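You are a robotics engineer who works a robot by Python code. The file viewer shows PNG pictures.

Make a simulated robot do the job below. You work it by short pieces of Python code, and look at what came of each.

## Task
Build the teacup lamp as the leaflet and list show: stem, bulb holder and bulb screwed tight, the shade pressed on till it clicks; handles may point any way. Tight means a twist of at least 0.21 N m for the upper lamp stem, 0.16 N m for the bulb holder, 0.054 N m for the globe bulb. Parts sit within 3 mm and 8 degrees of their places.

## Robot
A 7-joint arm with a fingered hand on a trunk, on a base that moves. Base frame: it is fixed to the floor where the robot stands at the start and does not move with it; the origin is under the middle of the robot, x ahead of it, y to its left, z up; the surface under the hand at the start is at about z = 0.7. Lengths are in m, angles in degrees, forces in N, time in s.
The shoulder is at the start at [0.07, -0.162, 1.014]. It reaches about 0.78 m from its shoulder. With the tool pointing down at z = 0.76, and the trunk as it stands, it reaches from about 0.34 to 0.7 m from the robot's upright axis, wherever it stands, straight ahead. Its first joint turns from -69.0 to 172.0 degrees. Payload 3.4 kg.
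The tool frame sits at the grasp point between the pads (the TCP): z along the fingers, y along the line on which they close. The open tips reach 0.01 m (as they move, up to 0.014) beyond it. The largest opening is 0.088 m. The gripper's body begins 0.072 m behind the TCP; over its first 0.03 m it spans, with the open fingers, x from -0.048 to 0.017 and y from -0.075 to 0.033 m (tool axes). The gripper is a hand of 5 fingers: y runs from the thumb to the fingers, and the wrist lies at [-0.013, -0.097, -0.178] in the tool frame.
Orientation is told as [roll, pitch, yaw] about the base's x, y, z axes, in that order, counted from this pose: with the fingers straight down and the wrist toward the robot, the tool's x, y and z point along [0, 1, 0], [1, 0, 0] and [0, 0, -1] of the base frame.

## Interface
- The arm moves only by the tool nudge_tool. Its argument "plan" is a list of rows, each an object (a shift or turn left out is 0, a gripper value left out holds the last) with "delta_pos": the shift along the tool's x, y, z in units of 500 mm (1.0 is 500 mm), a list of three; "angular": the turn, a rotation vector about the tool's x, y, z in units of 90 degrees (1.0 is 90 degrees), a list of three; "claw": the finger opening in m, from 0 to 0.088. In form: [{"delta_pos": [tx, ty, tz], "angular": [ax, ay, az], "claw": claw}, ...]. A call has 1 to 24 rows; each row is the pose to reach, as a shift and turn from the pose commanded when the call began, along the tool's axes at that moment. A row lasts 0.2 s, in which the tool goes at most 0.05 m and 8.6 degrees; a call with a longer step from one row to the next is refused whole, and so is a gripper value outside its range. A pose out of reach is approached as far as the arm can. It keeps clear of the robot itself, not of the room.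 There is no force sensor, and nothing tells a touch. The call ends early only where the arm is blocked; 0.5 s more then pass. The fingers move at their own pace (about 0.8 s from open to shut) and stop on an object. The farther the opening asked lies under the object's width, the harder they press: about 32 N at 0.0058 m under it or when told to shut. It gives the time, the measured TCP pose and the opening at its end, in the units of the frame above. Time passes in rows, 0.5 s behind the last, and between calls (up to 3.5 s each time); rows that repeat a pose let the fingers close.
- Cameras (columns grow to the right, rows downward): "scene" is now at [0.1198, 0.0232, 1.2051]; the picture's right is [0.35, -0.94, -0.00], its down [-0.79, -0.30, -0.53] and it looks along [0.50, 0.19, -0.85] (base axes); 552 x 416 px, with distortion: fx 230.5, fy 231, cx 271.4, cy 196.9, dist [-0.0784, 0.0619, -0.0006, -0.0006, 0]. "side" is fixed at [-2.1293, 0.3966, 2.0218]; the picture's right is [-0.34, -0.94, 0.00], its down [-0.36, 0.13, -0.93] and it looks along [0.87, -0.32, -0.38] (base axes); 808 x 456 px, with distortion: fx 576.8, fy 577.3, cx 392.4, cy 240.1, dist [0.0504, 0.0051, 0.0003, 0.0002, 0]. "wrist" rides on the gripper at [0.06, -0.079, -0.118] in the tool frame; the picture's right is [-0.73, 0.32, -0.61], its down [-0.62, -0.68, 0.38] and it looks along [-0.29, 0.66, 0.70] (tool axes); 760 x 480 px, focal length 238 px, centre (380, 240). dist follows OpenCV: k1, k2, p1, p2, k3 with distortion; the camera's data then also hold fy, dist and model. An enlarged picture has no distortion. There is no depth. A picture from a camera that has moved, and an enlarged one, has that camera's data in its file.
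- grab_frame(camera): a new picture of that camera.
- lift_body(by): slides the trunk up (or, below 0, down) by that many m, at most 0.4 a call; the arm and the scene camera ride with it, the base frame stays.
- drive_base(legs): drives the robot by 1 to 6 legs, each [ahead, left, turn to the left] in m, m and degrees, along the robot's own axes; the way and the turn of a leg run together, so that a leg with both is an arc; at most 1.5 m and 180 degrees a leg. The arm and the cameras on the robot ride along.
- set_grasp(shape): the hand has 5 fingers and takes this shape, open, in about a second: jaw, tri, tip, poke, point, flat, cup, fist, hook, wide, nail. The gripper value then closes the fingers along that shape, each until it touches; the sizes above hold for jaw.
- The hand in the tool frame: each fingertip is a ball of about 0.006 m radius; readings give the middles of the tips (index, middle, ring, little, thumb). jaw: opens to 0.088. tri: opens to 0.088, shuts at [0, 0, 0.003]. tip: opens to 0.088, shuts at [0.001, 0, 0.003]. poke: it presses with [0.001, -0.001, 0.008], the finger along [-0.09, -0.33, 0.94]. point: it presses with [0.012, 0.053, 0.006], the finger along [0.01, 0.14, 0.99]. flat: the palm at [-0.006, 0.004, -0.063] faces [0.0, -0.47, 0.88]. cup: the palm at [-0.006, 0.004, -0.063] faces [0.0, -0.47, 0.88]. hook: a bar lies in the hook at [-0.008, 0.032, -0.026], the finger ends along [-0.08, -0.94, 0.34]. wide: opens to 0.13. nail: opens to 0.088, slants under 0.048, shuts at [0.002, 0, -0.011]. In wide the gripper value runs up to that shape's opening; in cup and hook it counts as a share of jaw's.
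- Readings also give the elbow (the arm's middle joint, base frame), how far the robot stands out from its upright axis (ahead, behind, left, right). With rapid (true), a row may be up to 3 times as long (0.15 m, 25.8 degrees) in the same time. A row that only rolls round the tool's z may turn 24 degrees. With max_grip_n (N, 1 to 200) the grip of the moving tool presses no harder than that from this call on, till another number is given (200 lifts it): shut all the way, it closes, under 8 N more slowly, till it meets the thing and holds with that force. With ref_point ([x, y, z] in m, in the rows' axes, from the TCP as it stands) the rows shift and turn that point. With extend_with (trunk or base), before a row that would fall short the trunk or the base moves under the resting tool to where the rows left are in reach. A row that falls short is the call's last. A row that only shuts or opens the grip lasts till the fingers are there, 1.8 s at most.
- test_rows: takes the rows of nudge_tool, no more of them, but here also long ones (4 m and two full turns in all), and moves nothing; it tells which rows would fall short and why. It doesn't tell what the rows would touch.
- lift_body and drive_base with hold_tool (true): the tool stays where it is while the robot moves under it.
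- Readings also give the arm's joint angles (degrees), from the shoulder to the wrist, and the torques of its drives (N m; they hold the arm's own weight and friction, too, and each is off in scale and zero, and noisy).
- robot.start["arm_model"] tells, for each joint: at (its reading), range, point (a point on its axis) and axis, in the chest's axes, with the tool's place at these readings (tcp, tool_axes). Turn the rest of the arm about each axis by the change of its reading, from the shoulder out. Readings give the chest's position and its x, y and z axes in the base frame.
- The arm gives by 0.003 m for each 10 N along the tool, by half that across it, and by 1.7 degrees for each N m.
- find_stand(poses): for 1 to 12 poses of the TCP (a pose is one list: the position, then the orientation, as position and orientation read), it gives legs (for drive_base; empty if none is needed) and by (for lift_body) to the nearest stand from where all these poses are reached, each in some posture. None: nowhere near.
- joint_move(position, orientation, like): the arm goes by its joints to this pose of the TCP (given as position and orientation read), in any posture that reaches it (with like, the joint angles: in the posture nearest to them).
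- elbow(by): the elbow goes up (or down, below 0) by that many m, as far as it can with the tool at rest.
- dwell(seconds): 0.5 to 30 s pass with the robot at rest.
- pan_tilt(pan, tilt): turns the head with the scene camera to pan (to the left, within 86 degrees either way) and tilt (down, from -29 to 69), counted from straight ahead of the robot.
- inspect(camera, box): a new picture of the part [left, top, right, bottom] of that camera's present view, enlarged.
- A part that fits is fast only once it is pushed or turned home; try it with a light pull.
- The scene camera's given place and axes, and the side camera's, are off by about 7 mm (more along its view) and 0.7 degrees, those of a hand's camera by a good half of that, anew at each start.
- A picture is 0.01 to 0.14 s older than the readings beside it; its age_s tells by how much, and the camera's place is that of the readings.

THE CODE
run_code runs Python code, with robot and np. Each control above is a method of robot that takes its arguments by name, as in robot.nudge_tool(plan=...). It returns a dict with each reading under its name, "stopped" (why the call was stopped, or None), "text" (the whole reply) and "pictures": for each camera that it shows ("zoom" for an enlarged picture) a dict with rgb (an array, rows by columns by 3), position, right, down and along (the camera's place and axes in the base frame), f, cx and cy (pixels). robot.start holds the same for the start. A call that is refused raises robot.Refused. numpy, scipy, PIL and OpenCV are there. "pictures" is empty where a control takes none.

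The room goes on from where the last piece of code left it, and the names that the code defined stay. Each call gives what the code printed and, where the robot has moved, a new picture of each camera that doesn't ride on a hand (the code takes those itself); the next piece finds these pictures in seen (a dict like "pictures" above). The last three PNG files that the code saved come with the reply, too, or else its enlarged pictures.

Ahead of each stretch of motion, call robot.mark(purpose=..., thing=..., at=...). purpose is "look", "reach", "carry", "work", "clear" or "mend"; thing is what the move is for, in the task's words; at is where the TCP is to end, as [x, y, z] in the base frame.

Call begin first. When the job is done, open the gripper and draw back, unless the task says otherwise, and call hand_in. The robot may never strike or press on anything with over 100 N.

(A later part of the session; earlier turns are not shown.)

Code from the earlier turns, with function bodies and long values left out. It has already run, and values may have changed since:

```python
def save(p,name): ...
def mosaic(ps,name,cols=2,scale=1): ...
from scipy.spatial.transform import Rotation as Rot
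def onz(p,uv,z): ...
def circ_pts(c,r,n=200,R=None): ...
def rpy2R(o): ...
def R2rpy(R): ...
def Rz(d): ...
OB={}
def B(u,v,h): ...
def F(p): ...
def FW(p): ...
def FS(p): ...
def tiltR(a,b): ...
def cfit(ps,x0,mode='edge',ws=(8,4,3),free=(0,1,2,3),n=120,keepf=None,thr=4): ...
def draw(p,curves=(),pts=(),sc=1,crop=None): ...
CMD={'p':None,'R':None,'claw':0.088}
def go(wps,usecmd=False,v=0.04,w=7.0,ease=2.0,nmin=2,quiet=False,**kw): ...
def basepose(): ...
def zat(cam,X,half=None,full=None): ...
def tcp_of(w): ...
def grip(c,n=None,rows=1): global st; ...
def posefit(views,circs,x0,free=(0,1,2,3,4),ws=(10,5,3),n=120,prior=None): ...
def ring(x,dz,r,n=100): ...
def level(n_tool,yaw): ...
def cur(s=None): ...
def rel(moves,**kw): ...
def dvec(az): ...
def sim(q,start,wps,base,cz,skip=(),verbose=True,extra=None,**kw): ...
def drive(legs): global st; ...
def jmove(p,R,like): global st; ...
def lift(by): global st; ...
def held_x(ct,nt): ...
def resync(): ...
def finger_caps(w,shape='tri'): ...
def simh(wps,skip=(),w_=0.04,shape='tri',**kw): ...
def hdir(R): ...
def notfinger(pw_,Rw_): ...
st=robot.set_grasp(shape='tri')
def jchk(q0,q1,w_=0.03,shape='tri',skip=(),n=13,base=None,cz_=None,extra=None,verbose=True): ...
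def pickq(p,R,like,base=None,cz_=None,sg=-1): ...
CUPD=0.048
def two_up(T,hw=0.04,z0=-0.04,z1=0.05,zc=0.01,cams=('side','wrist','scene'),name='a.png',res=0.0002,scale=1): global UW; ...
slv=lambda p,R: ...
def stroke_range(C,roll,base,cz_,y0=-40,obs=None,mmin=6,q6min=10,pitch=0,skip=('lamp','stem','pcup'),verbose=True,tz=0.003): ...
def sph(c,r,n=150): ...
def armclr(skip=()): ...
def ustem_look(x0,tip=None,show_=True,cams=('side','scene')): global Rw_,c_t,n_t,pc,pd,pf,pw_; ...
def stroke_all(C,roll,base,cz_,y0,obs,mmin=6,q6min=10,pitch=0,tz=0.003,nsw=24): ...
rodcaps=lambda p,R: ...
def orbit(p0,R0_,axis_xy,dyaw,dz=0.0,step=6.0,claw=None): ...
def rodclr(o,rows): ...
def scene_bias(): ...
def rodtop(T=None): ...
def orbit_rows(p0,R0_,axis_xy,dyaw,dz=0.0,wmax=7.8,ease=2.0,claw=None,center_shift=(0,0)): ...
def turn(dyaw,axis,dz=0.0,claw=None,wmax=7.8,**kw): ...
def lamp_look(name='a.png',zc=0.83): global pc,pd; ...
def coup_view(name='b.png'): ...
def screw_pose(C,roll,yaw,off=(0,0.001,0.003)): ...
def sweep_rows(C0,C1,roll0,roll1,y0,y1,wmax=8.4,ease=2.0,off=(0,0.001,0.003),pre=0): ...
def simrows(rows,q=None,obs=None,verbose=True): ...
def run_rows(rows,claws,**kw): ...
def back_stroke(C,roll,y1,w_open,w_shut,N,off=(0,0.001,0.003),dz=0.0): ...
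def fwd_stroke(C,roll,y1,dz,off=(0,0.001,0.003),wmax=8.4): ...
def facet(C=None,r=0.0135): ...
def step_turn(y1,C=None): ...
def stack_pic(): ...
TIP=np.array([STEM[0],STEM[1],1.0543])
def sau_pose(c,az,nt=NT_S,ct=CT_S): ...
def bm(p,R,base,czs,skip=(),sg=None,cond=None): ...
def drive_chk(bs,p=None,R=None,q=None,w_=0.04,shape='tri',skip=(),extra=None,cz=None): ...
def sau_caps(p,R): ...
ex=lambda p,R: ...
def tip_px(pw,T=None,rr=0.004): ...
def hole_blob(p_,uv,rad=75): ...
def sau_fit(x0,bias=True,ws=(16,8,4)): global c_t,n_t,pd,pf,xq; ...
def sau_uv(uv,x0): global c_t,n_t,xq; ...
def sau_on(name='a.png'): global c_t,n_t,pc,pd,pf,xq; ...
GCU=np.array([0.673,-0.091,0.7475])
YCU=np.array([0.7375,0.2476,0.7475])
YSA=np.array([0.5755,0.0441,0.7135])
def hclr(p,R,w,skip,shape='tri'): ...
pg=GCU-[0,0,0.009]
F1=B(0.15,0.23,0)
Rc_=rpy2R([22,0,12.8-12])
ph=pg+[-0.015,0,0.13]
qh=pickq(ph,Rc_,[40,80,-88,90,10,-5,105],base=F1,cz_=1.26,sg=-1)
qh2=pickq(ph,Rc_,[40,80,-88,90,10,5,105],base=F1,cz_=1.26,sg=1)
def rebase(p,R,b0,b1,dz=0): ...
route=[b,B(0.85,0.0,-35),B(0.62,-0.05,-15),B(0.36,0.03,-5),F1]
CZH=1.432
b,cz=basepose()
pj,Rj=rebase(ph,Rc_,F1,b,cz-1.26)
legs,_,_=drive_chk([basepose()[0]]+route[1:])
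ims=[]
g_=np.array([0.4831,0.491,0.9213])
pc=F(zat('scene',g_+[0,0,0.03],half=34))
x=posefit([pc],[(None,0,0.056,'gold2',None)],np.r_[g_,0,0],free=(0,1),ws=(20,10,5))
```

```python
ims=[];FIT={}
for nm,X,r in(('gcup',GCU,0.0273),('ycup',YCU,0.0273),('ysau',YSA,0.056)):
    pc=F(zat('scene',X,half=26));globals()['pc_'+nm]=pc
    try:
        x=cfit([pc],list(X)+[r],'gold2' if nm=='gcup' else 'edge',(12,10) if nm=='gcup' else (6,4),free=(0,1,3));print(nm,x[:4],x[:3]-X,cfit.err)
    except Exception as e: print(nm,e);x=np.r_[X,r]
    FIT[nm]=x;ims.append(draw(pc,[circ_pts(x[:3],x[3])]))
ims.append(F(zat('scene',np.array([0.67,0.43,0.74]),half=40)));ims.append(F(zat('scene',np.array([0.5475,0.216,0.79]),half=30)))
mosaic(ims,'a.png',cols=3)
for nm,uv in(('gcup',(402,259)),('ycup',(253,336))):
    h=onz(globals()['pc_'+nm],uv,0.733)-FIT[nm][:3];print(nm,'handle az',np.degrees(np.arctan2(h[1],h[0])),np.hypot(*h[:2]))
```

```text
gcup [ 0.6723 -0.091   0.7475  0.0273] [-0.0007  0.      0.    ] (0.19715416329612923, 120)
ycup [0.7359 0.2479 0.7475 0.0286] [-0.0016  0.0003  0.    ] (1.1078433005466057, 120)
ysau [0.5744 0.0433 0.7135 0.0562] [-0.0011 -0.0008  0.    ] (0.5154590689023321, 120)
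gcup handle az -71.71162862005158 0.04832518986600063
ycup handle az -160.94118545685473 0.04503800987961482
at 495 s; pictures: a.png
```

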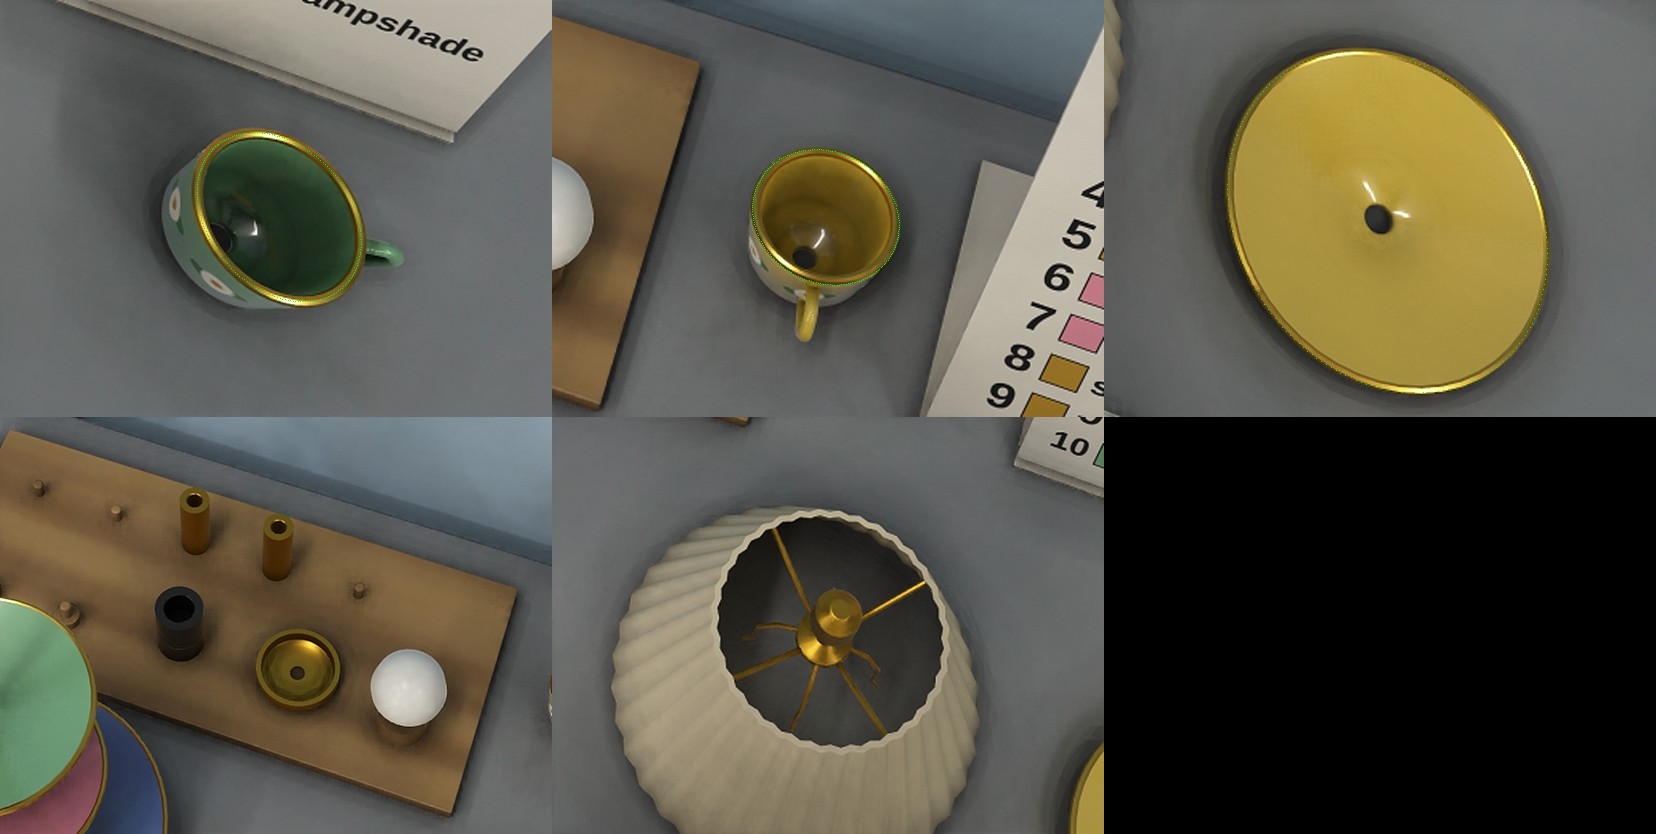

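```python
GCU=FIT['gcup'][:3].copy();b,cz=basepose();CZ=1.255
Rc_=rpy2R([22,0,2]);pg=GCU-[0,0,0.0085]-Rc_[:,2]*[1,1,0]*0.003
p0=CMD['p']+[0,0,CZ-cz];wps=[(pg+[0,0,0.07],Rc_,0.076),(pg+[0,0,0.028],Rc_,0.076,0.02)]
r=sim(st['joint angles'],(p0,CMD['R']),wps+[(pg,Rc_)],b,CZ,skip=('gcup',),extra=finger_caps(0.076),v=0.03)
if r['m']>10 and r['arm'][0]>0.04 and r['hand'][0]>0.01:
    lift(CZ-cz);go(wps,usecmd=True,v=0.03);print(armclr())
    zw=zat('wrist',GCU,half=100);pf=FW(zw);pw_,Rw_=tcp_of(zw);nf=notfinger(pw_,Rw_)
    x=cfit([pf],list(GCU)+[0.0273],'gold2',(25,20),free=(0,1,2),keepf=lambda p_,X,c:nf(p_,X));print(x[:3],x[:3]-GCU,cfit.err,'in tool',Rw_.T@(x[:3]-pw_));print(st['fingertips'])
    pc=F(zat('scene',GCU,half=40));mosaic([draw(pf,[circ_pts(x[:3],0.0273)]),pc],'a.png')
```

```text
q [  46   60 -109   63   60   15   59] margin 38 err 0.000 |q6|min 0 dq 21 ez 1.13 arm 0.088 leaflet hand 0.024 list rows 8
t 497.3 pos [0.6411, -0.108, 0.8659] rpy [22.2, -0.1, 0.1] w 0.023 q [24.6, 85.7, -70.8, 98.8, 39.9, -4.2, 72.2] elbow [0.3766, -0.2547, 1.2166] chest z 1.2559 stopped None
t 499.5 pos [0.672, -0.0919, 0.7669] rpy [21.9, -0.2, 2.0] w 0.0762 q [34.7, 67.1, -87.0, 74.6, 45.6, 4.8, 64.1] elbow [0.4222, -0.2083, 1.1373] chest z 1.2559 stopped None
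  rows 7 err mm [-0.1  0.  -0.7] deg [-0.08 -0.21 -0.04]
(np.float64(0.0903233074057929), 'leaflet', 1)
[ 0.6738 -0.0914  0.746 ] [ 0.0015 -0.0004 -0.0015] (0.2736614467792836, 77) in tool [-0.0066  0.0013  0.0186]
[[0.008, 0.0439, 0.0047], [-0.0067, 0.044, 0.0042], [-0.0211, -0.0059, -0.0463], [-0.0308, -0.0071, -0.0526], [0.0004, -0.0452, 0.0028]]
at 500 s; pictures: scene, side, a.png
```

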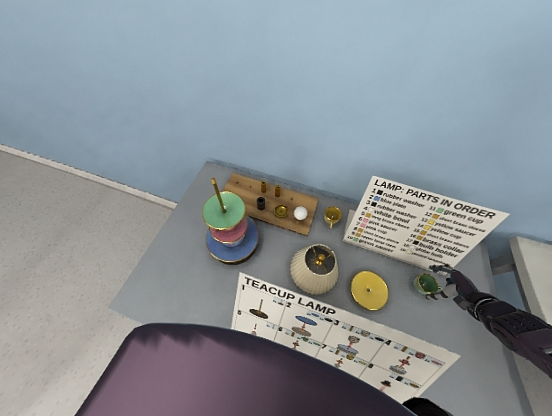

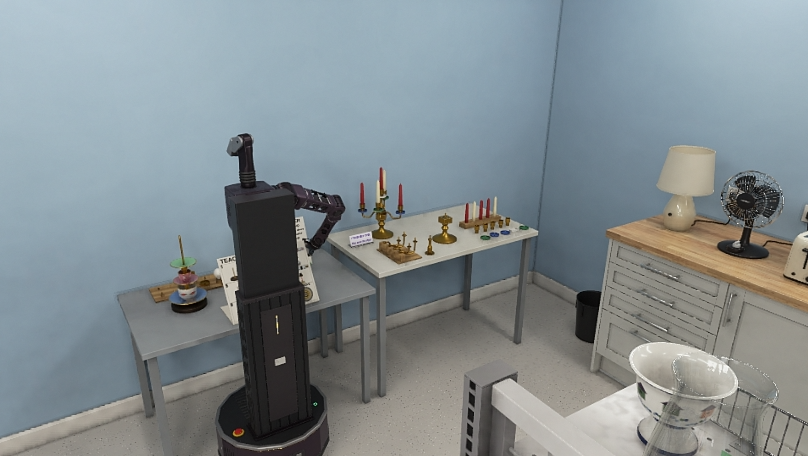

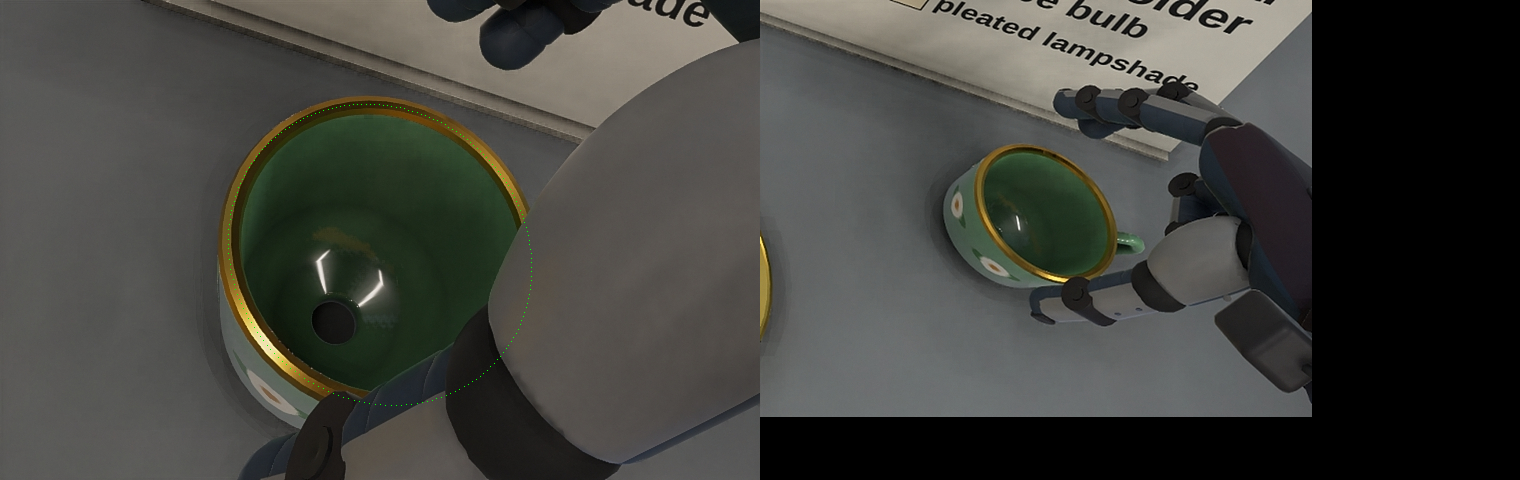

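```python
pg2=pg+[0.0006,0,0]
go([(pg2,Rc_)],usecmd=True,v=0.012);grip(0.047,13)
robot.mark(purpose="carry",thing="green cup",at=[float(TIP[0]),float(TIP[1]),0.952])
rel([[0,0,0.02],[-0.012,0.005,0.10]],v=0.025)
c_t=Rc_.T@(GCU-pg2);n_t=Rc_.T@np.array([0,0,1.])
def cup_w(x0=None,ws=(40,25,20),half=100,mode='gold2'):
    global pf,c_t,n_t,pw_,Rw_
    x0=held_x(c_t,n_t) if x0 is None else x0;zw=zat('wrist',x0[:3]-[0,0,0.008],half=half);pf=FW(zw);pw_,Rw_=tcp_of(zw);nf=notfinger(pw_,Rw_)
    x=posefit([pf],[(None,0,0.0273,mode,lambda p_,X,c:nf(p_,X))],x0,ws=ws);c_t=Rw_.T@(x[:3]-pw_);n_t=Rw_.T@tiltR(*x[3:])[:,2]
    print('cup',x[:3],'tilt',np.degrees(x[3:]).round(1),posefit.err,'c_t',c_t,'n_t',n_t,np.array(st['fingertips'])[[0,1,4]].tolist());return x
xc=cup_w();pc=F(zat('scene',xc[:3],half=40));cv=[ring(xc,0,0.0273),ring(xc,-0.0435,0.0052,24)]
mosaic([draw(pf,cv),draw(pc,cv)],'a.png')
```

```text
t 501.0 pos [0.6726, -0.0904, 0.7373] rpy [21.9, -0.2, 2.0] w 0.0762 q [34.4, 61.9, -89.7, 66.3, 45.0, 9.0, 65.5] elbow [0.4308, -0.1902, 1.1133] chest z 1.2559 stopped None
  rows 5 err mm [ 0.3  1.8 -1.8] deg [-0.04 -0.25 -0.04]
grip w 0.0478 tips [[0.0072, 0.03, 0.0044], [-0.007, 0.03, 0.0036], [-0.0212, -0.0061, -0.0522], [-0.0303, -0.0066, -0.0571], [-0.0002, -0.0305, 0.003]] stopped None
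t 504.3 pos [0.6605, -0.0867, 0.8393] rpy [21.9, -0.1, 2.0] w 0.0473 q [30.9, 78.8, -76.1, 93.4, 46.0, -5.4, 63.6] elbow [0.3921, -0.2415, 1.1814] chest z 1.2559 stopped None
  rows 7 err mm [ 0.1 -0.3 -0.4] deg [-0.12 -0.12 -0.09]
cup [ 0.6611 -0.0894  0.8498] tilt [4.3 1.2] (0.21, 71) c_t [ 0.0033 -0.0005 -0.0114] n_t [ 0.3013  0.0209 -0.9533] [[0.0078, 0.0302, 0.0027], [-0.007, 0.03, 0.0036], [0.0019, -0.031, 0.0028]]
at 504 s; pictures: scene, side, a.png
```

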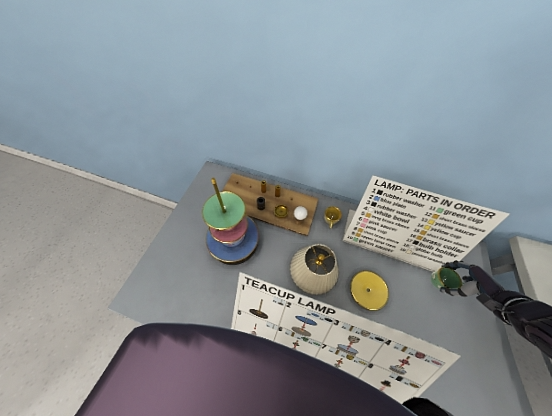

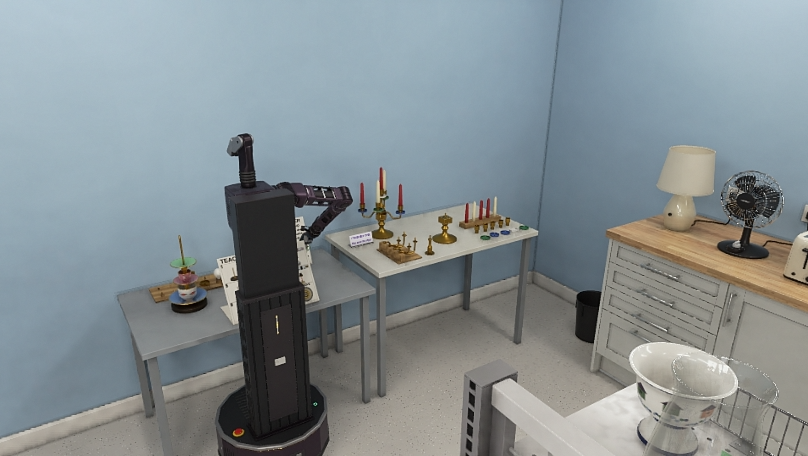

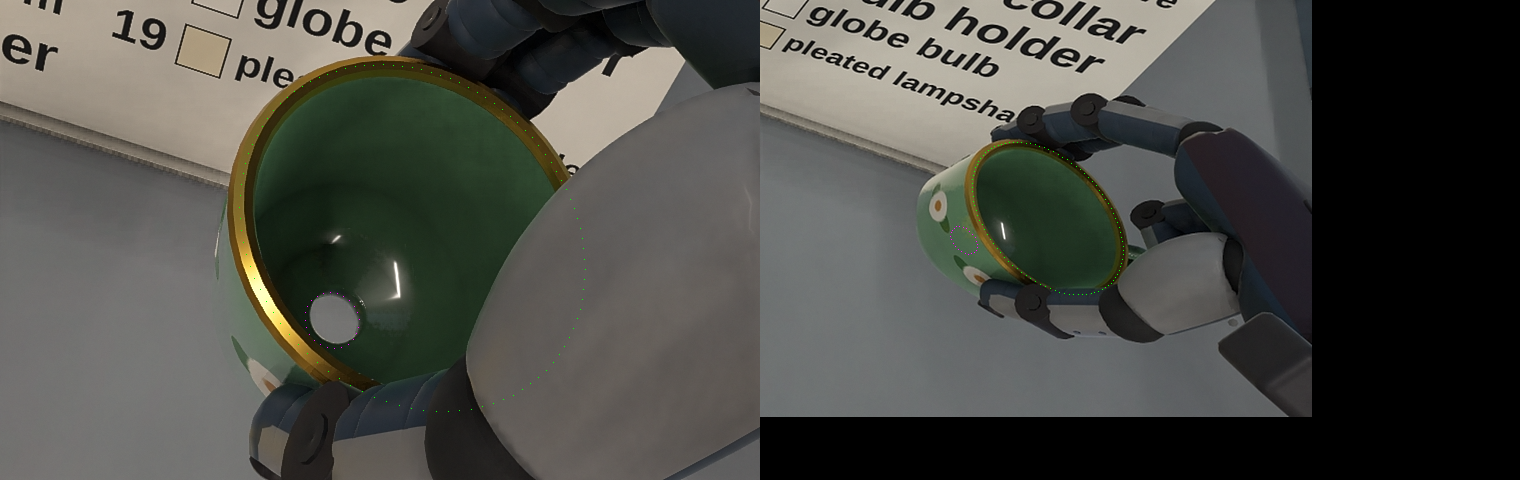

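```python
OB.pop('gcup',None)
def cup_caps(p,R):
    c=p+R@c_t;n=R@n_t;return [(c-n*0.02,c-n*0.02,0.03),(c-n*0.036,c-n*0.036,0.016),(c-n*0.012-R[:,0]*0.03,c-n*0.03-R[:,0]*0.04,0.012)]
def up_pose(c,yaw,nt=None,ct=None):
    R=level(n_t if nt is None else nt,yaw);return (np.array(c)-R@(c_t if ct is None else ct),R)
b,cz=basepose();CZ=1.435;F2=B(0.19,0.215,20)
legs,pp,RR=drive_chk([b,F2],CMD['p']+[0,0,CZ-cz],CMD['R'],cz=CZ,w_=0.047,extra=cup_caps)
for yr in(30,45,60,75):
    tg=up_pose(TIP+[0,0,CUPD+0.012],12.8+yr);mid=(0.5*(pp+tg[0])+[-0.01,0,0.045],level(n_t,(12.8+yr+R2rpy(RR)[2])/2))
    wps=[mid,(tg[0]+[0,-0.05,0.01],tg[1]),tg];print(yr,end=' ')
    r=sim(st['joint angles'],(pp,RR),wps,F2,CZ,extra=lambda p,R:finger_caps(0.047)(p,R)+cup_caps(p,R));sim(r['q'],r['end'],[up_pose([TIP[0],TIP[1],0.9602],12.8+yr)],F2,CZ,skip=('stem','lamp'),extra=finger_caps(0.072))
```

```text
[ 0.01   0.046 20.9  ] leg clearance 0.16799999999999998 max v 0.216
hand (np.float64(0.06485670132989754), 'list') arm (np.float64(0.18316070316318944), 'wall') end [-0.013  0.734  1.018]
30 q [ 36  28 -67 123  16 -77  73] margin 4 err 0.000 |q6|min 5 dq 15 ez 1.21 arm 0.178 wall hand 0.012 rod rows 14
q [ 24  24 -71  96   2 -50  74] margin 6 err 0.000 |q6|min 50 dq 7 ez 1.17 arm 0.086 rod hand 0.009 rod rows 6
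45 q [ 42  32 -71 120  29 -65  61] margin 13 err 0.000 |q6|min 4 dq 13 ez 1.24 arm 0.177 wall hand 0.012 rod rows 14
q [ 30  27 -76  93  17 -39  57] margin 18 err 0.000 |q6|min 39 dq 7 ez 1.19 arm 0.086 rod hand 0.009 rod rows 6
60 q [ 51  35 -78 115  45 -52  45] margin 17 err 0.000 |q6|min 4 dq 10 ez 1.27 arm 0.177 wall hand 0.012 rod rows 14
q [ 39  28 -84  88  39 -30  35] margin 30 err 0.000 |q6|min 30 dq 7 ez 1.22 arm 0.086 rod hand 0.009 rod rows 6
75 q [ 61  35 -88 108  65 -42  24] margin 21 err 0.000 |q6|min 4 dq 12 ez 1.31 arm 0.177 wall hand 0.012 rod rows 14
q [ 49  26 -96  81  72 -23   3] margin 37 err 0.000 |q6|min 23 dq 7 ez 1.24 arm 0.086 rod hand 0.009 rod rows 6
at 504 s; pictures: none, as the robot has not moved
```

```python
lift(CZ-cz);legs,pp,RR=drive_chk([basepose()[0],F2],w_=0.047,extra=cup_caps);drive(legs);resync()
xc=cup_w();YW=12.8+66
pp,RR=CMD['p'],CMD['R'];tg=up_pose(TIP+[0,0,CUPD+0.012],YW);mid=(0.5*(pp+tg[0])+[0.0,0,0.03],level(n_t,(YW+R2rpy(RR)[2])/2+6))
wps=[mid,(tg[0]+[0.005,-0.045,0.008],tg[1]),tg+(None,0.025)]
b,cz=basepose();r=sim(st['joint angles'],(pp,RR),wps,b,cz,extra=lambda p,R:finger_caps(0.047)(p,R)+cup_caps(p,R))
if r['m']>10 and r['hand'][0]>0.006:
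    go(wps,usecmd=True);xc=cup_w();save({'rgb':draw(pf,[ring(xc,0,0.0273),ring(xc,-0.0435,0.0052,24)],pts=[TIP])},'b.png');two_up(TIP,hw=0.045,z0=-0.03,z1=0.08,zc=0.03)
```

```text
t 507.3 pos [0.6606, -0.0872, 1.017] rpy [21.9, -0.1, 2.0] w 0.0478 q [34.1, 79.3, -79.5, 94.1, 42.0, -5.3, 68.3] elbow [0.3922, -0.2424, 1.3662] chest z 1.4313 stopped None
[ 0.01   0.046 20.9  ] leg clearance 0.16799999999999998 max v 0.216
hand (np.float64(0.06485670132989754), 'list') arm (np.float64(0.18313675391382295), 'wall') end [-0.013  0.734  1.018]
t 508.9 pos [0.7174, 0.1472, 1.0193] rpy [22.0, -0.2, 22.7] w 0.0479 q [34.2, 79.4, -79.7, 94.0, 42.2, -5.2, 68.2] elbow [0.5232, -0.0901, 1.3644] chest z 1.4317 stopped None
base (0.1701, 0.2285, 32.7) [0.1851 0.2165 0.    ]
cup [0.7192 0.1453 1.0282] tilt [5.5 3.1] (0.25, 68) c_t [ 0.0021  0.0001 -0.0108] n_t [ 0.2728  0.0168 -0.9619] [[0.006, 0.0297, 0.0041], [-0.0071, 0.0301, 0.0042], [0.0007, -0.0311, 0.0018]]
q [ 62  35 -89 113  50 -46  45] margin 21 err 0.000 |q6|min 5 dq 6 ez 1.30 arm 0.179 wall hand 0.012 rod rows 14
t 512.2 pos [0.4833, 0.4928, 1.1022] rpy [16.0, -0.8, 78.4] w 0.0476 q [58.6, 34.1, -85.8, 113.6, 48.9, -48.8, 43.3] elbow [0.5941, 0.1321, 1.29] chest z 1.4322 stopped None
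  rows 14 err mm [ 1.2  2.1 -1.4] deg [-0.16  0.19 -0.35]
cup [0.484  0.493  1.1132] tilt [0.5 2.5] (0.24, 67) c_t [ 0.0015 -0.0001 -0.0116] n_t [ 0.2329  0.0127 -0.9724] [[0.0065, 0.0294, 0.0028], [-0.0071, 0.0291, 0.0031], [0.0007, -0.0311, 0.0018]]
side l [ 0.04 -1.  ] elev 20.3
wrist l [ 0.85 -0.53] elev 66.2
scene l [ 0.63 -0.78] elev 63.7
at 512 s; pictures: scene, side, b.png, a.png
```

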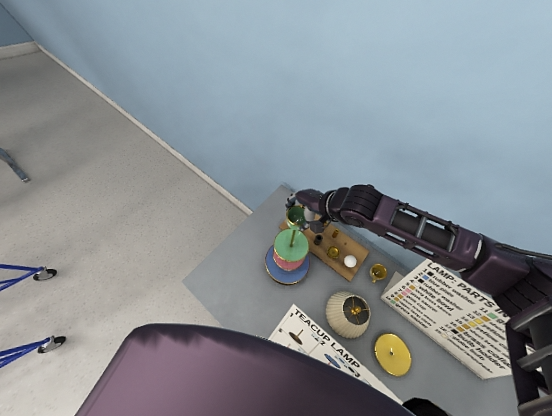

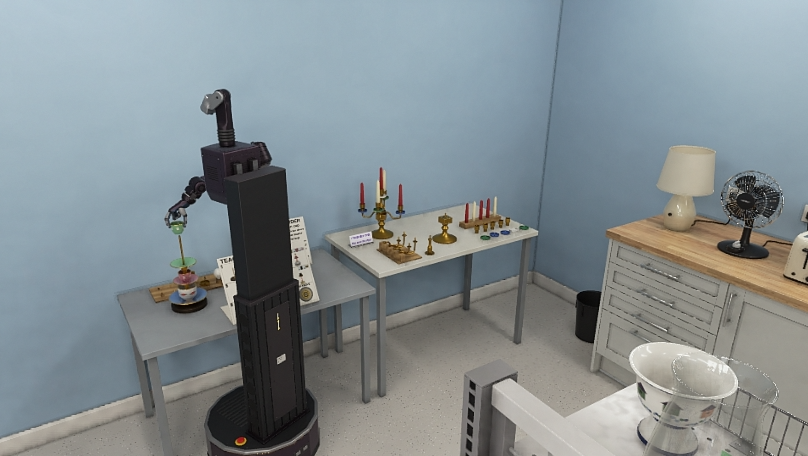

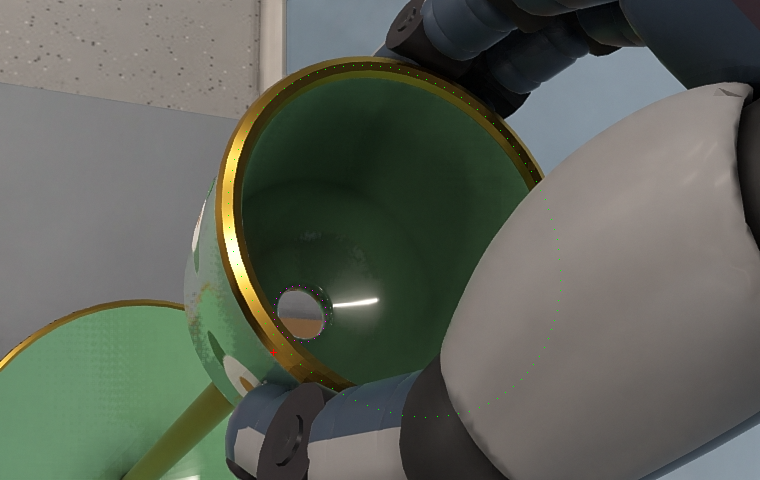

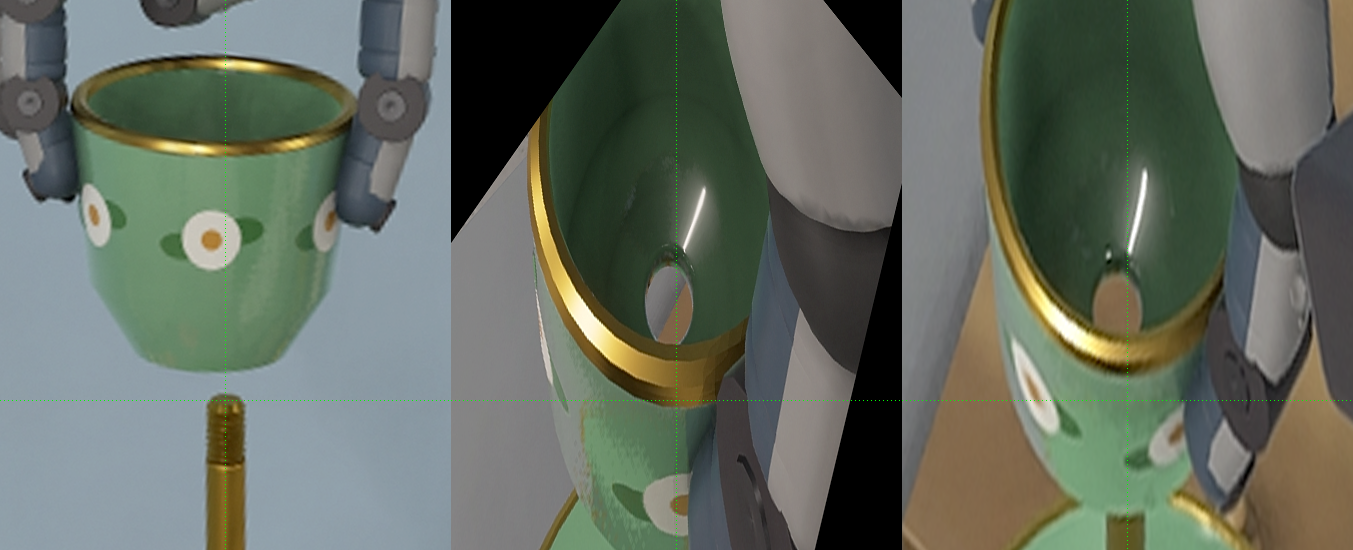

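```python
def about(P,rotvec,shift): 
    dR=Rot.from_rotvec(np.radians(np.array(rotvec,float))).as_matrix();return np.array(P)+dR@(CMD['p']-P)+np.array(shift),dR@CMD['R']
hole=xc[:3]-tiltR(*xc[3:])[:,2]*0.046
go([about(hole,dvec(YW)*1.5,[-0.0002,-0.0022,-0.0075])],usecmd=True,v=0.004)
xc=cup_w();save({'rgb':draw(pf,[ring(xc,0,0.0273),ring(xc,-0.0435,0.0052,24)],pts=[TIP])},'b.png');two_up(TIP,hw=0.03,z0=-0.02,z1=0.05,zc=0.02,res=0.000125)
```

```text
t 513.6 pos [0.4835, 0.4918, 1.0946] rpy [17.2, -1.0, 78.6] w 0.0476 q [57.6, 34.5, -86.1, 112.4, 49.9, -46.6, 41.9] elbow [0.5951, 0.1327, 1.2897] chest z 1.4322 stopped None
  rows 4 err mm [ 1.3  2.8 -1.4] deg [-0.01 -0.14 -0.19]
cup [0.4861 0.4908 1.1056] tilt [1.1 4.5] (0.28, 66) c_t [ 0.0012  0.0001 -0.0115] n_t [ 0.2177  0.014  -0.9759] [[0.0065, 0.0294, 0.0028], [-0.0071, 0.0291, 0.0031], [-0.0005, -0.0295, 0.002]]
side l [ 0.04 -1.  ] elev 20.3
wrist l [ 0.88 -0.47] elev 65.0
scene l [ 0.63 -0.78] elev 63.7
at 514 s; pictures: scene, side, b.png, a.png
```

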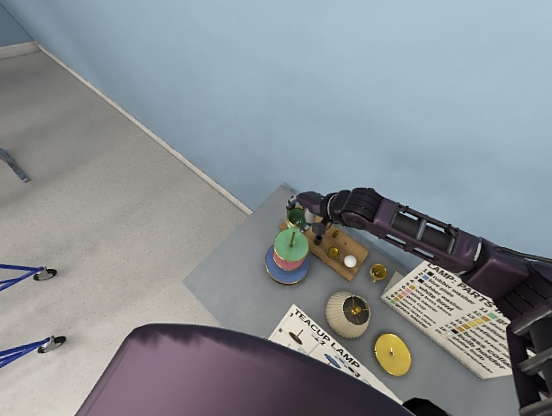

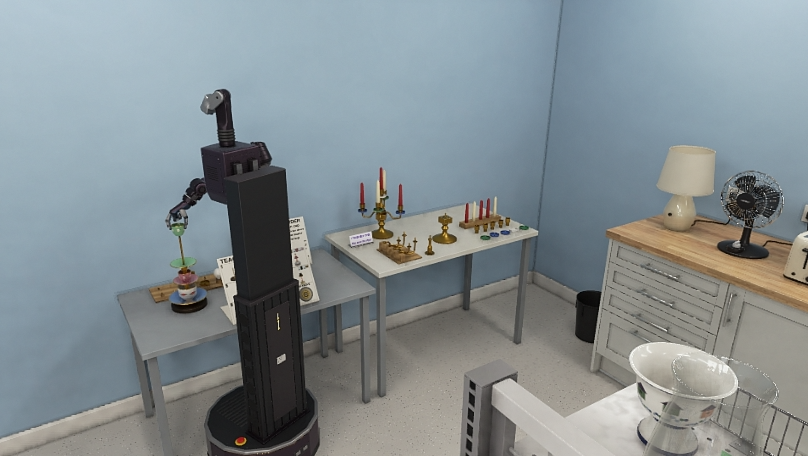

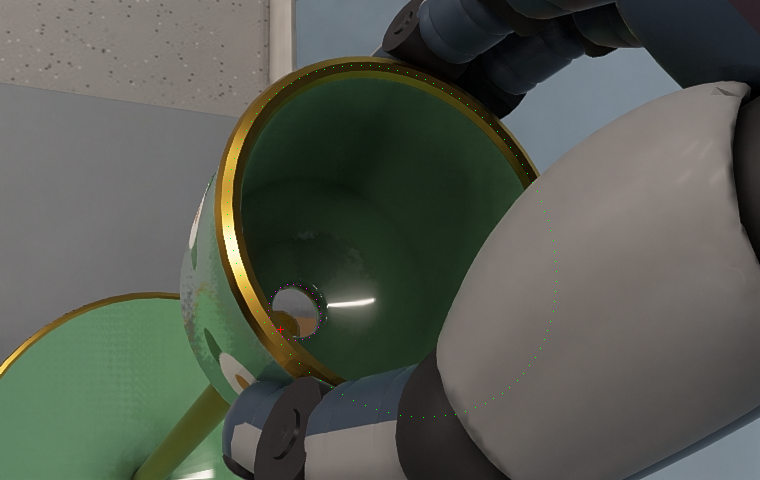

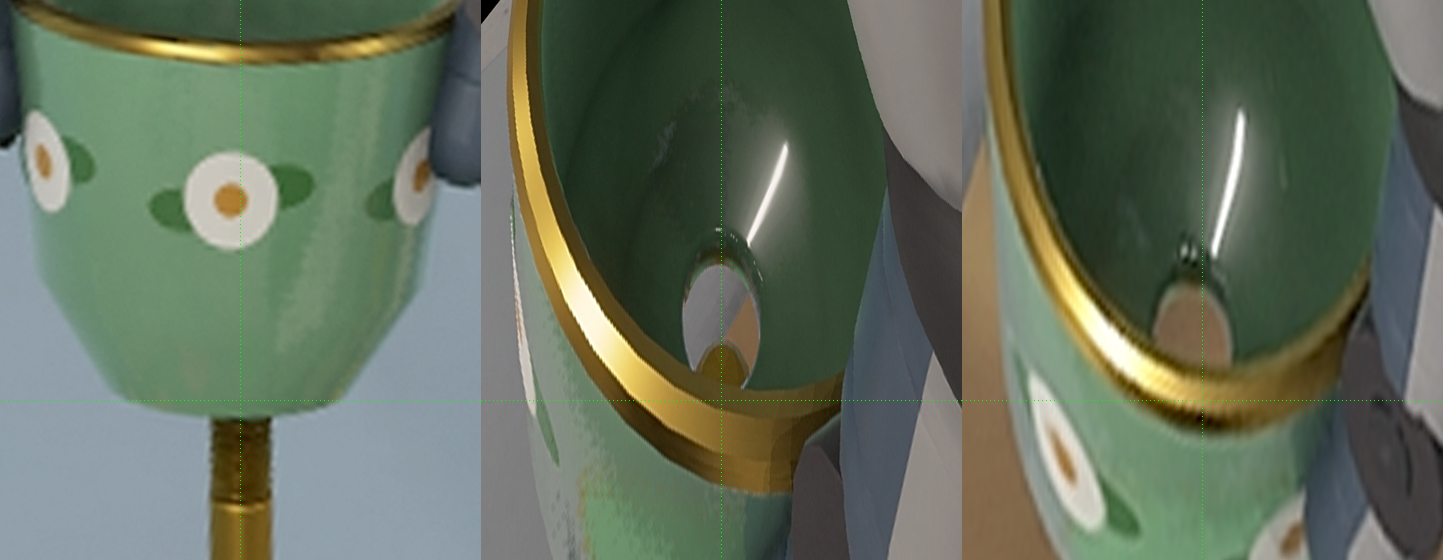

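```python
rel([[-0.0006,-0.002,-0.0005],[-0.0006,-0.002,-0.019]],v=0.004)
xc=cup_w();print(st['joint torques']);pd=FS(zat('side',TIP,half=24));mosaic([draw(pf,[ring(xc,0,0.0273),ring(xc,-0.0435,0.0052,24)],pts=[TIP]),pd],'a.png')
```

```text
t 515.7 pos [0.4806, 0.4903, 1.0757] rpy [17.2, -1.0, 78.6] w 0.0475 q [55.4, 34.3, -86.7, 110.5, 48.1, -44.6, 41.1] elbow [0.5882, 0.1261, 1.2782] chest z 1.4322 stopped None
  rows 8 err mm [-0.5  3.1 -1.1] deg [-0.04 -0.12 -0.21]
cup [0.4841 0.4886 1.0875] tilt [0.9 4.5] (0.26, 65) c_t [ 0.0011 -0.0002 -0.012 ] n_t [ 0.2186  0.0149 -0.9757] [[0.0065, 0.0294, 0.0028], [-0.0071, 0.0291, 0.0031], [-0.0005, -0.0295, 0.002]]
[12.45, -0.96, 4.96, 2.96, -0.07, 0.56, 0.29]
at 516 s; pictures: scene, side, a.png
```

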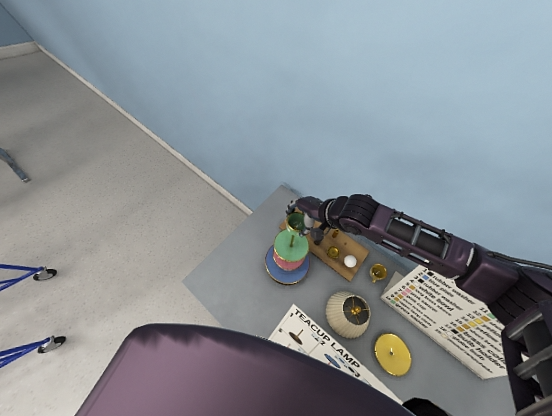

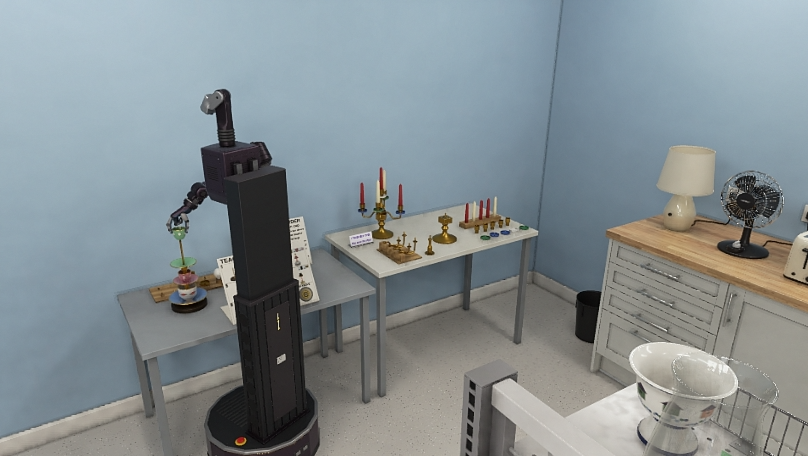

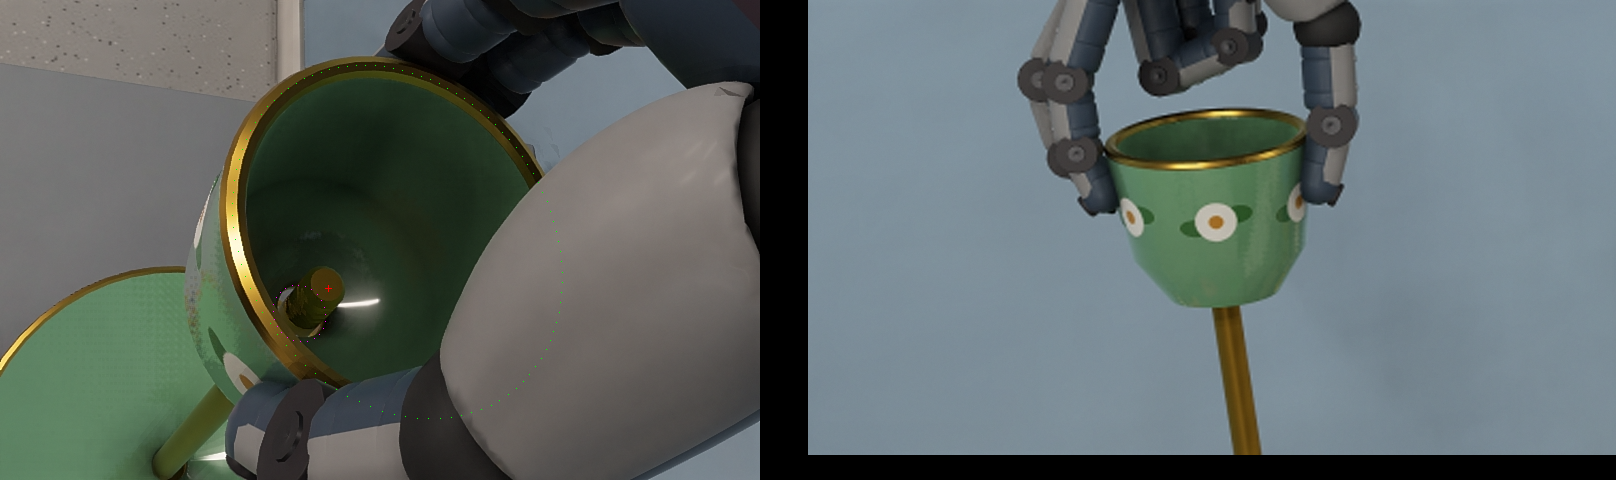

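```python
hole=xc[:3]-tiltR(*xc[3:])[:,2]*0.046
p1,R1=about(hole,dvec(YW)*2.0,[0.0003,0.0012,0])
go([(p1+[0,0,-0.04],R1,None,0.02),(p1+[0,0,-0.092],R1,None,0.02)],usecmd=True)
xc=cup_w();print(st['joint torques']);p,R=cur();print('tip in tool',R.T@(TIP-p),hclr(p,R,0.047,('stem','lamp')))
pd=FS(zat('side',TIP-[0,0,0.04],half=34));pc=F(zat('scene',TIP-[0,0,0.02],half=30));mosaic([draw(pf,[ring(xc,0,0.0273),ring(xc,-0.0435,0.0052,24)],pts=[TIP]),pd,pc,zat('wrist',TIP,half=110)],'a.png')
```

```text
t 517.7 pos [0.4827, 0.4897, 0.9839] rpy [19.3, -1.0, 78.6] w 0.0466 q [48.7, 29.9, -91.8, 93.4, 49.2, -29.6, 32.6] elbow [0.564, 0.1395, 1.2463] chest z 1.4324 stopped None
  rows 7 err mm [-0.1  2.  -1.4] deg [ 0.01 -0.04 -0.11]
cup [0.4872 0.4891 0.9939] tilt [1.7 8.3] (0.23, 54) c_t [ 0.0003  0.0002 -0.0118] n_t [ 0.1878  0.0162 -0.9821] [[0.0065, 0.0294, 0.0028], [-0.0071, 0.0291, 0.0031], [-0.0005, -0.0295, 0.002]]
[11.64, -1.1, 4.25, 3.12, -0.05, 0.55, 0.26]
tip in tool [ 0.0243  0.0022 -0.0667] (np.float64(0.010303112255859686), 'rod', 4)
at 518 s; pictures: scene, side, a.png
```

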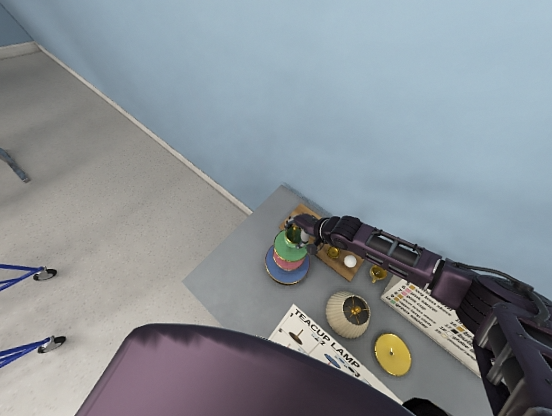

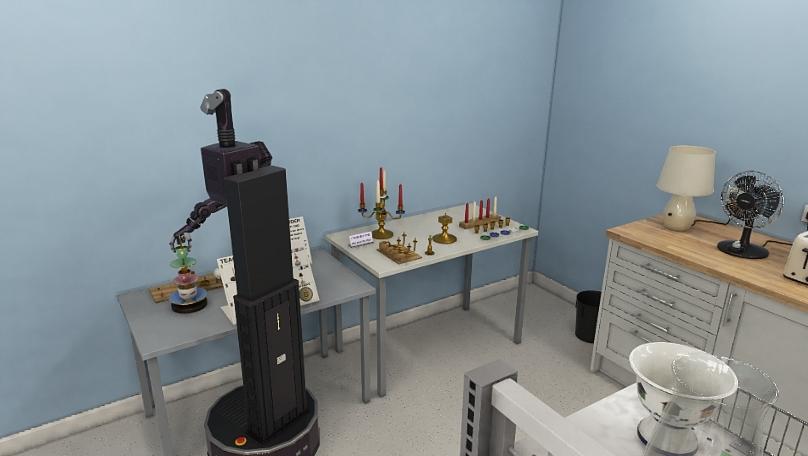

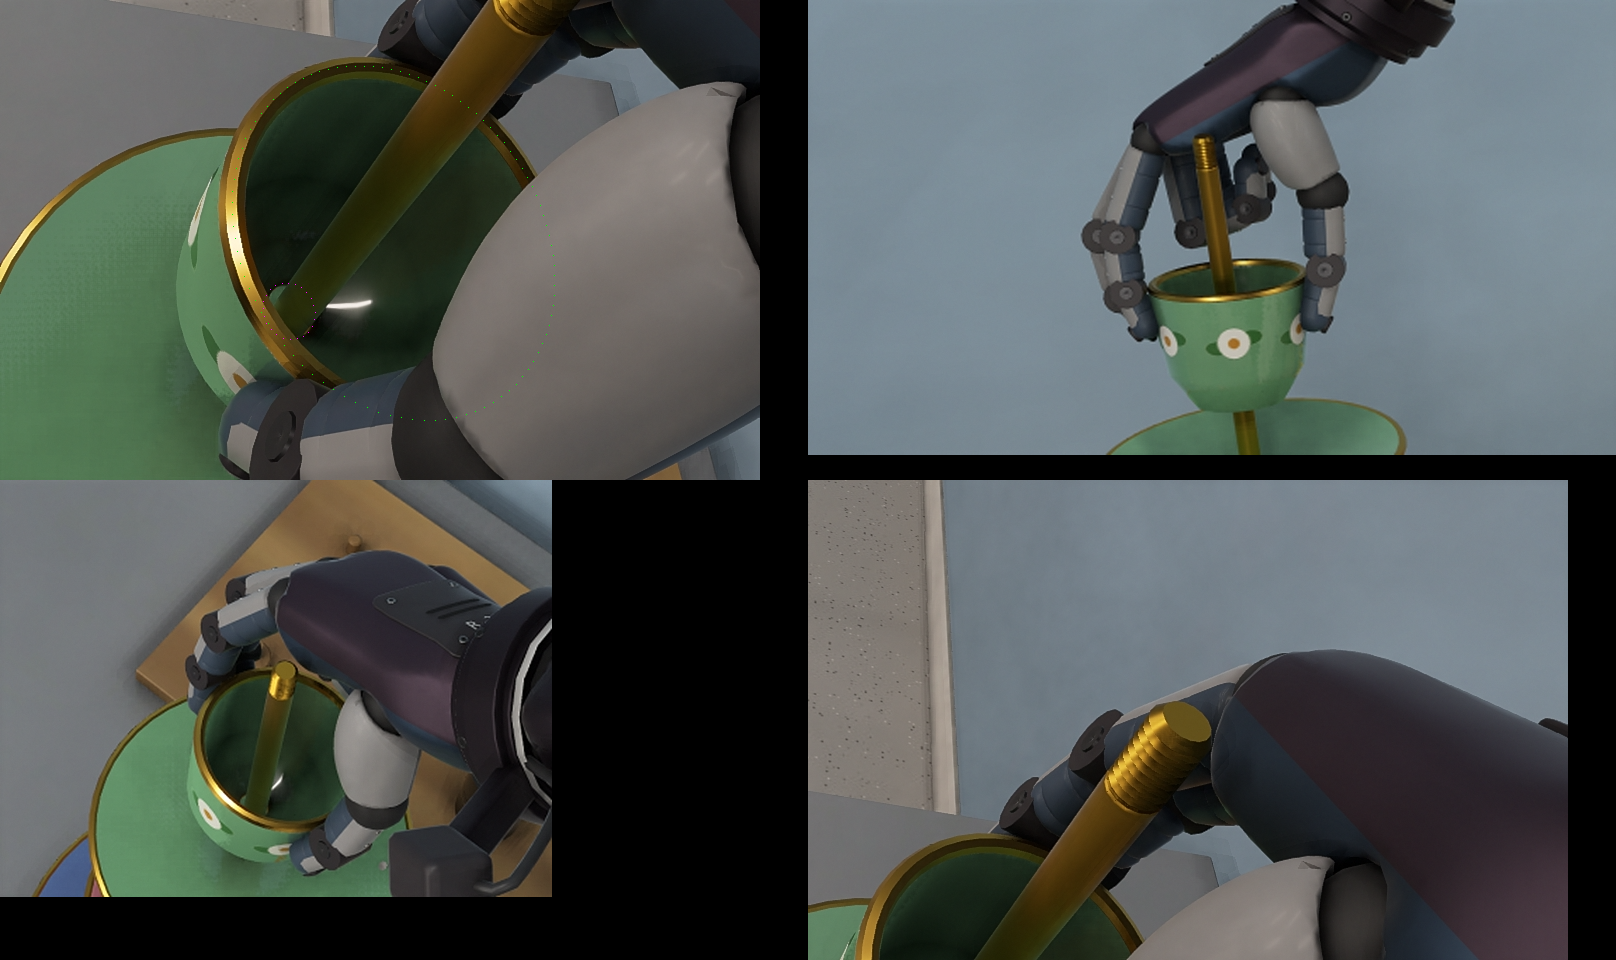

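```python
hole=xc[:3]-tiltR(*xc[3:])[:,2]*0.046
p1,R1=about(hole,dvec(YW)*-2.0,[0.0003,0.0,0])
go([(p1+[0,0,-0.022],R1,None,0.012),(p1+[0,0,-0.0315],R1,None,0.004)],usecmd=True)
xc=cup_w()
xh=hdir(CMD['R']);p0=CMD['p'].copy()
robot.mark(purpose="clear",thing="green cup",at=[float(x) for x in p0-xh*0.05+[0,0,0.04]])
grip(0.072,13)
wps=[(p0-xh*0.008+[0,0,0.024],None,None,0.015),(p0-xh*0.05+[0,0,0.045],None,None,0.025)];r=simh(wps,skip=('stem','lamp'),w_=0.072)
go(wps,usecmd=True)
g_=np.array([TIP[0],TIP[1],0.9602]);pd=FS(zat('side',g_-[0,0,0.015],half=28));pc=F(zat('scene',g_,half=30))
x=posefit([pd,pc],[(None,0,0.0273,'gold2',None)],np.r_[g_,0,0],ws=(14,10));print(x[:3],np.degrees(x[3:]),posefit.err)
x2=posefit([pd,pc],[(None,0,0.056,'gold2',None)],np.r_[g_[:2],0.9213,0,0],ws=(10,6));print(x2[:3],np.degrees(x2[3:]),posefit.err)
mosaic([draw(pd,[ring(x,0,0.0273),ring(x2,0,0.056)]),draw(pc,[ring(x,0,0.0273),ring(x2,0,0.056)])],'a.png')
```

```text
t 519.6 pos [0.4807, 0.4889, 0.9512] rpy [17.5, -0.8, 78.6] w 0.0486 q [45.8, 27.5, -92.2, 87.7, 46.4, -27.0, 31.3] elbow [0.5547, 0.1443, 1.2319] chest z 1.4324 stopped None
  rows 7 err mm [-1.   1.5 -2. ] deg [-0.13  0.2  -0.15]
cup [0.485  0.489  0.9628] tilt [1.1 6.4] (0.28, 54) c_t [ 0.0003 -0.0002 -0.0119] n_t [ 0.1914  0.0167 -0.9814] [[0.0066, 0.0297, 0.0045], [-0.0071, 0.0291, 0.0031], [0.0003, -0.0309, 0.0033]]
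grip w 0.0742 tips [[0.0069, 0.0426, 0.0041], [-0.0078, 0.0428, 0.0042], [-0.0214, -0.0061, -0.0468], [-0.0304, -0.0067, -0.0538], [0.0, -0.0436, 0.0026]] stopped None
q [ 56  33 -96  90  63 -26  22] margin 51 err 0.000 |q6|min 26 dq 5 ez 1.24 arm 0.093 rod hand 0.008 rod rows 6
t 522.5 pos [0.5312, 0.4792, 0.998] rpy [17.5, -0.8, 78.6] w 0.0745 q [54.9, 33.2, -94.5, 91.0, 61.2, -27.4, 23.1] elbow [0.585, 0.1314, 1.272] chest z 1.4324 stopped None
  rows 6 err mm [ 0.7  1.2 -0.1] deg [-0.15  0.2  -0.15]
[0.4806 0.4896 0.9598] [-0.1748  0.1872] (0.46, 222)
[0.4824 0.4906 0.921 ] [ 0.3477 -0.6956] (0.4, 136)
at 523 s; pictures: scene, side, a.png
```

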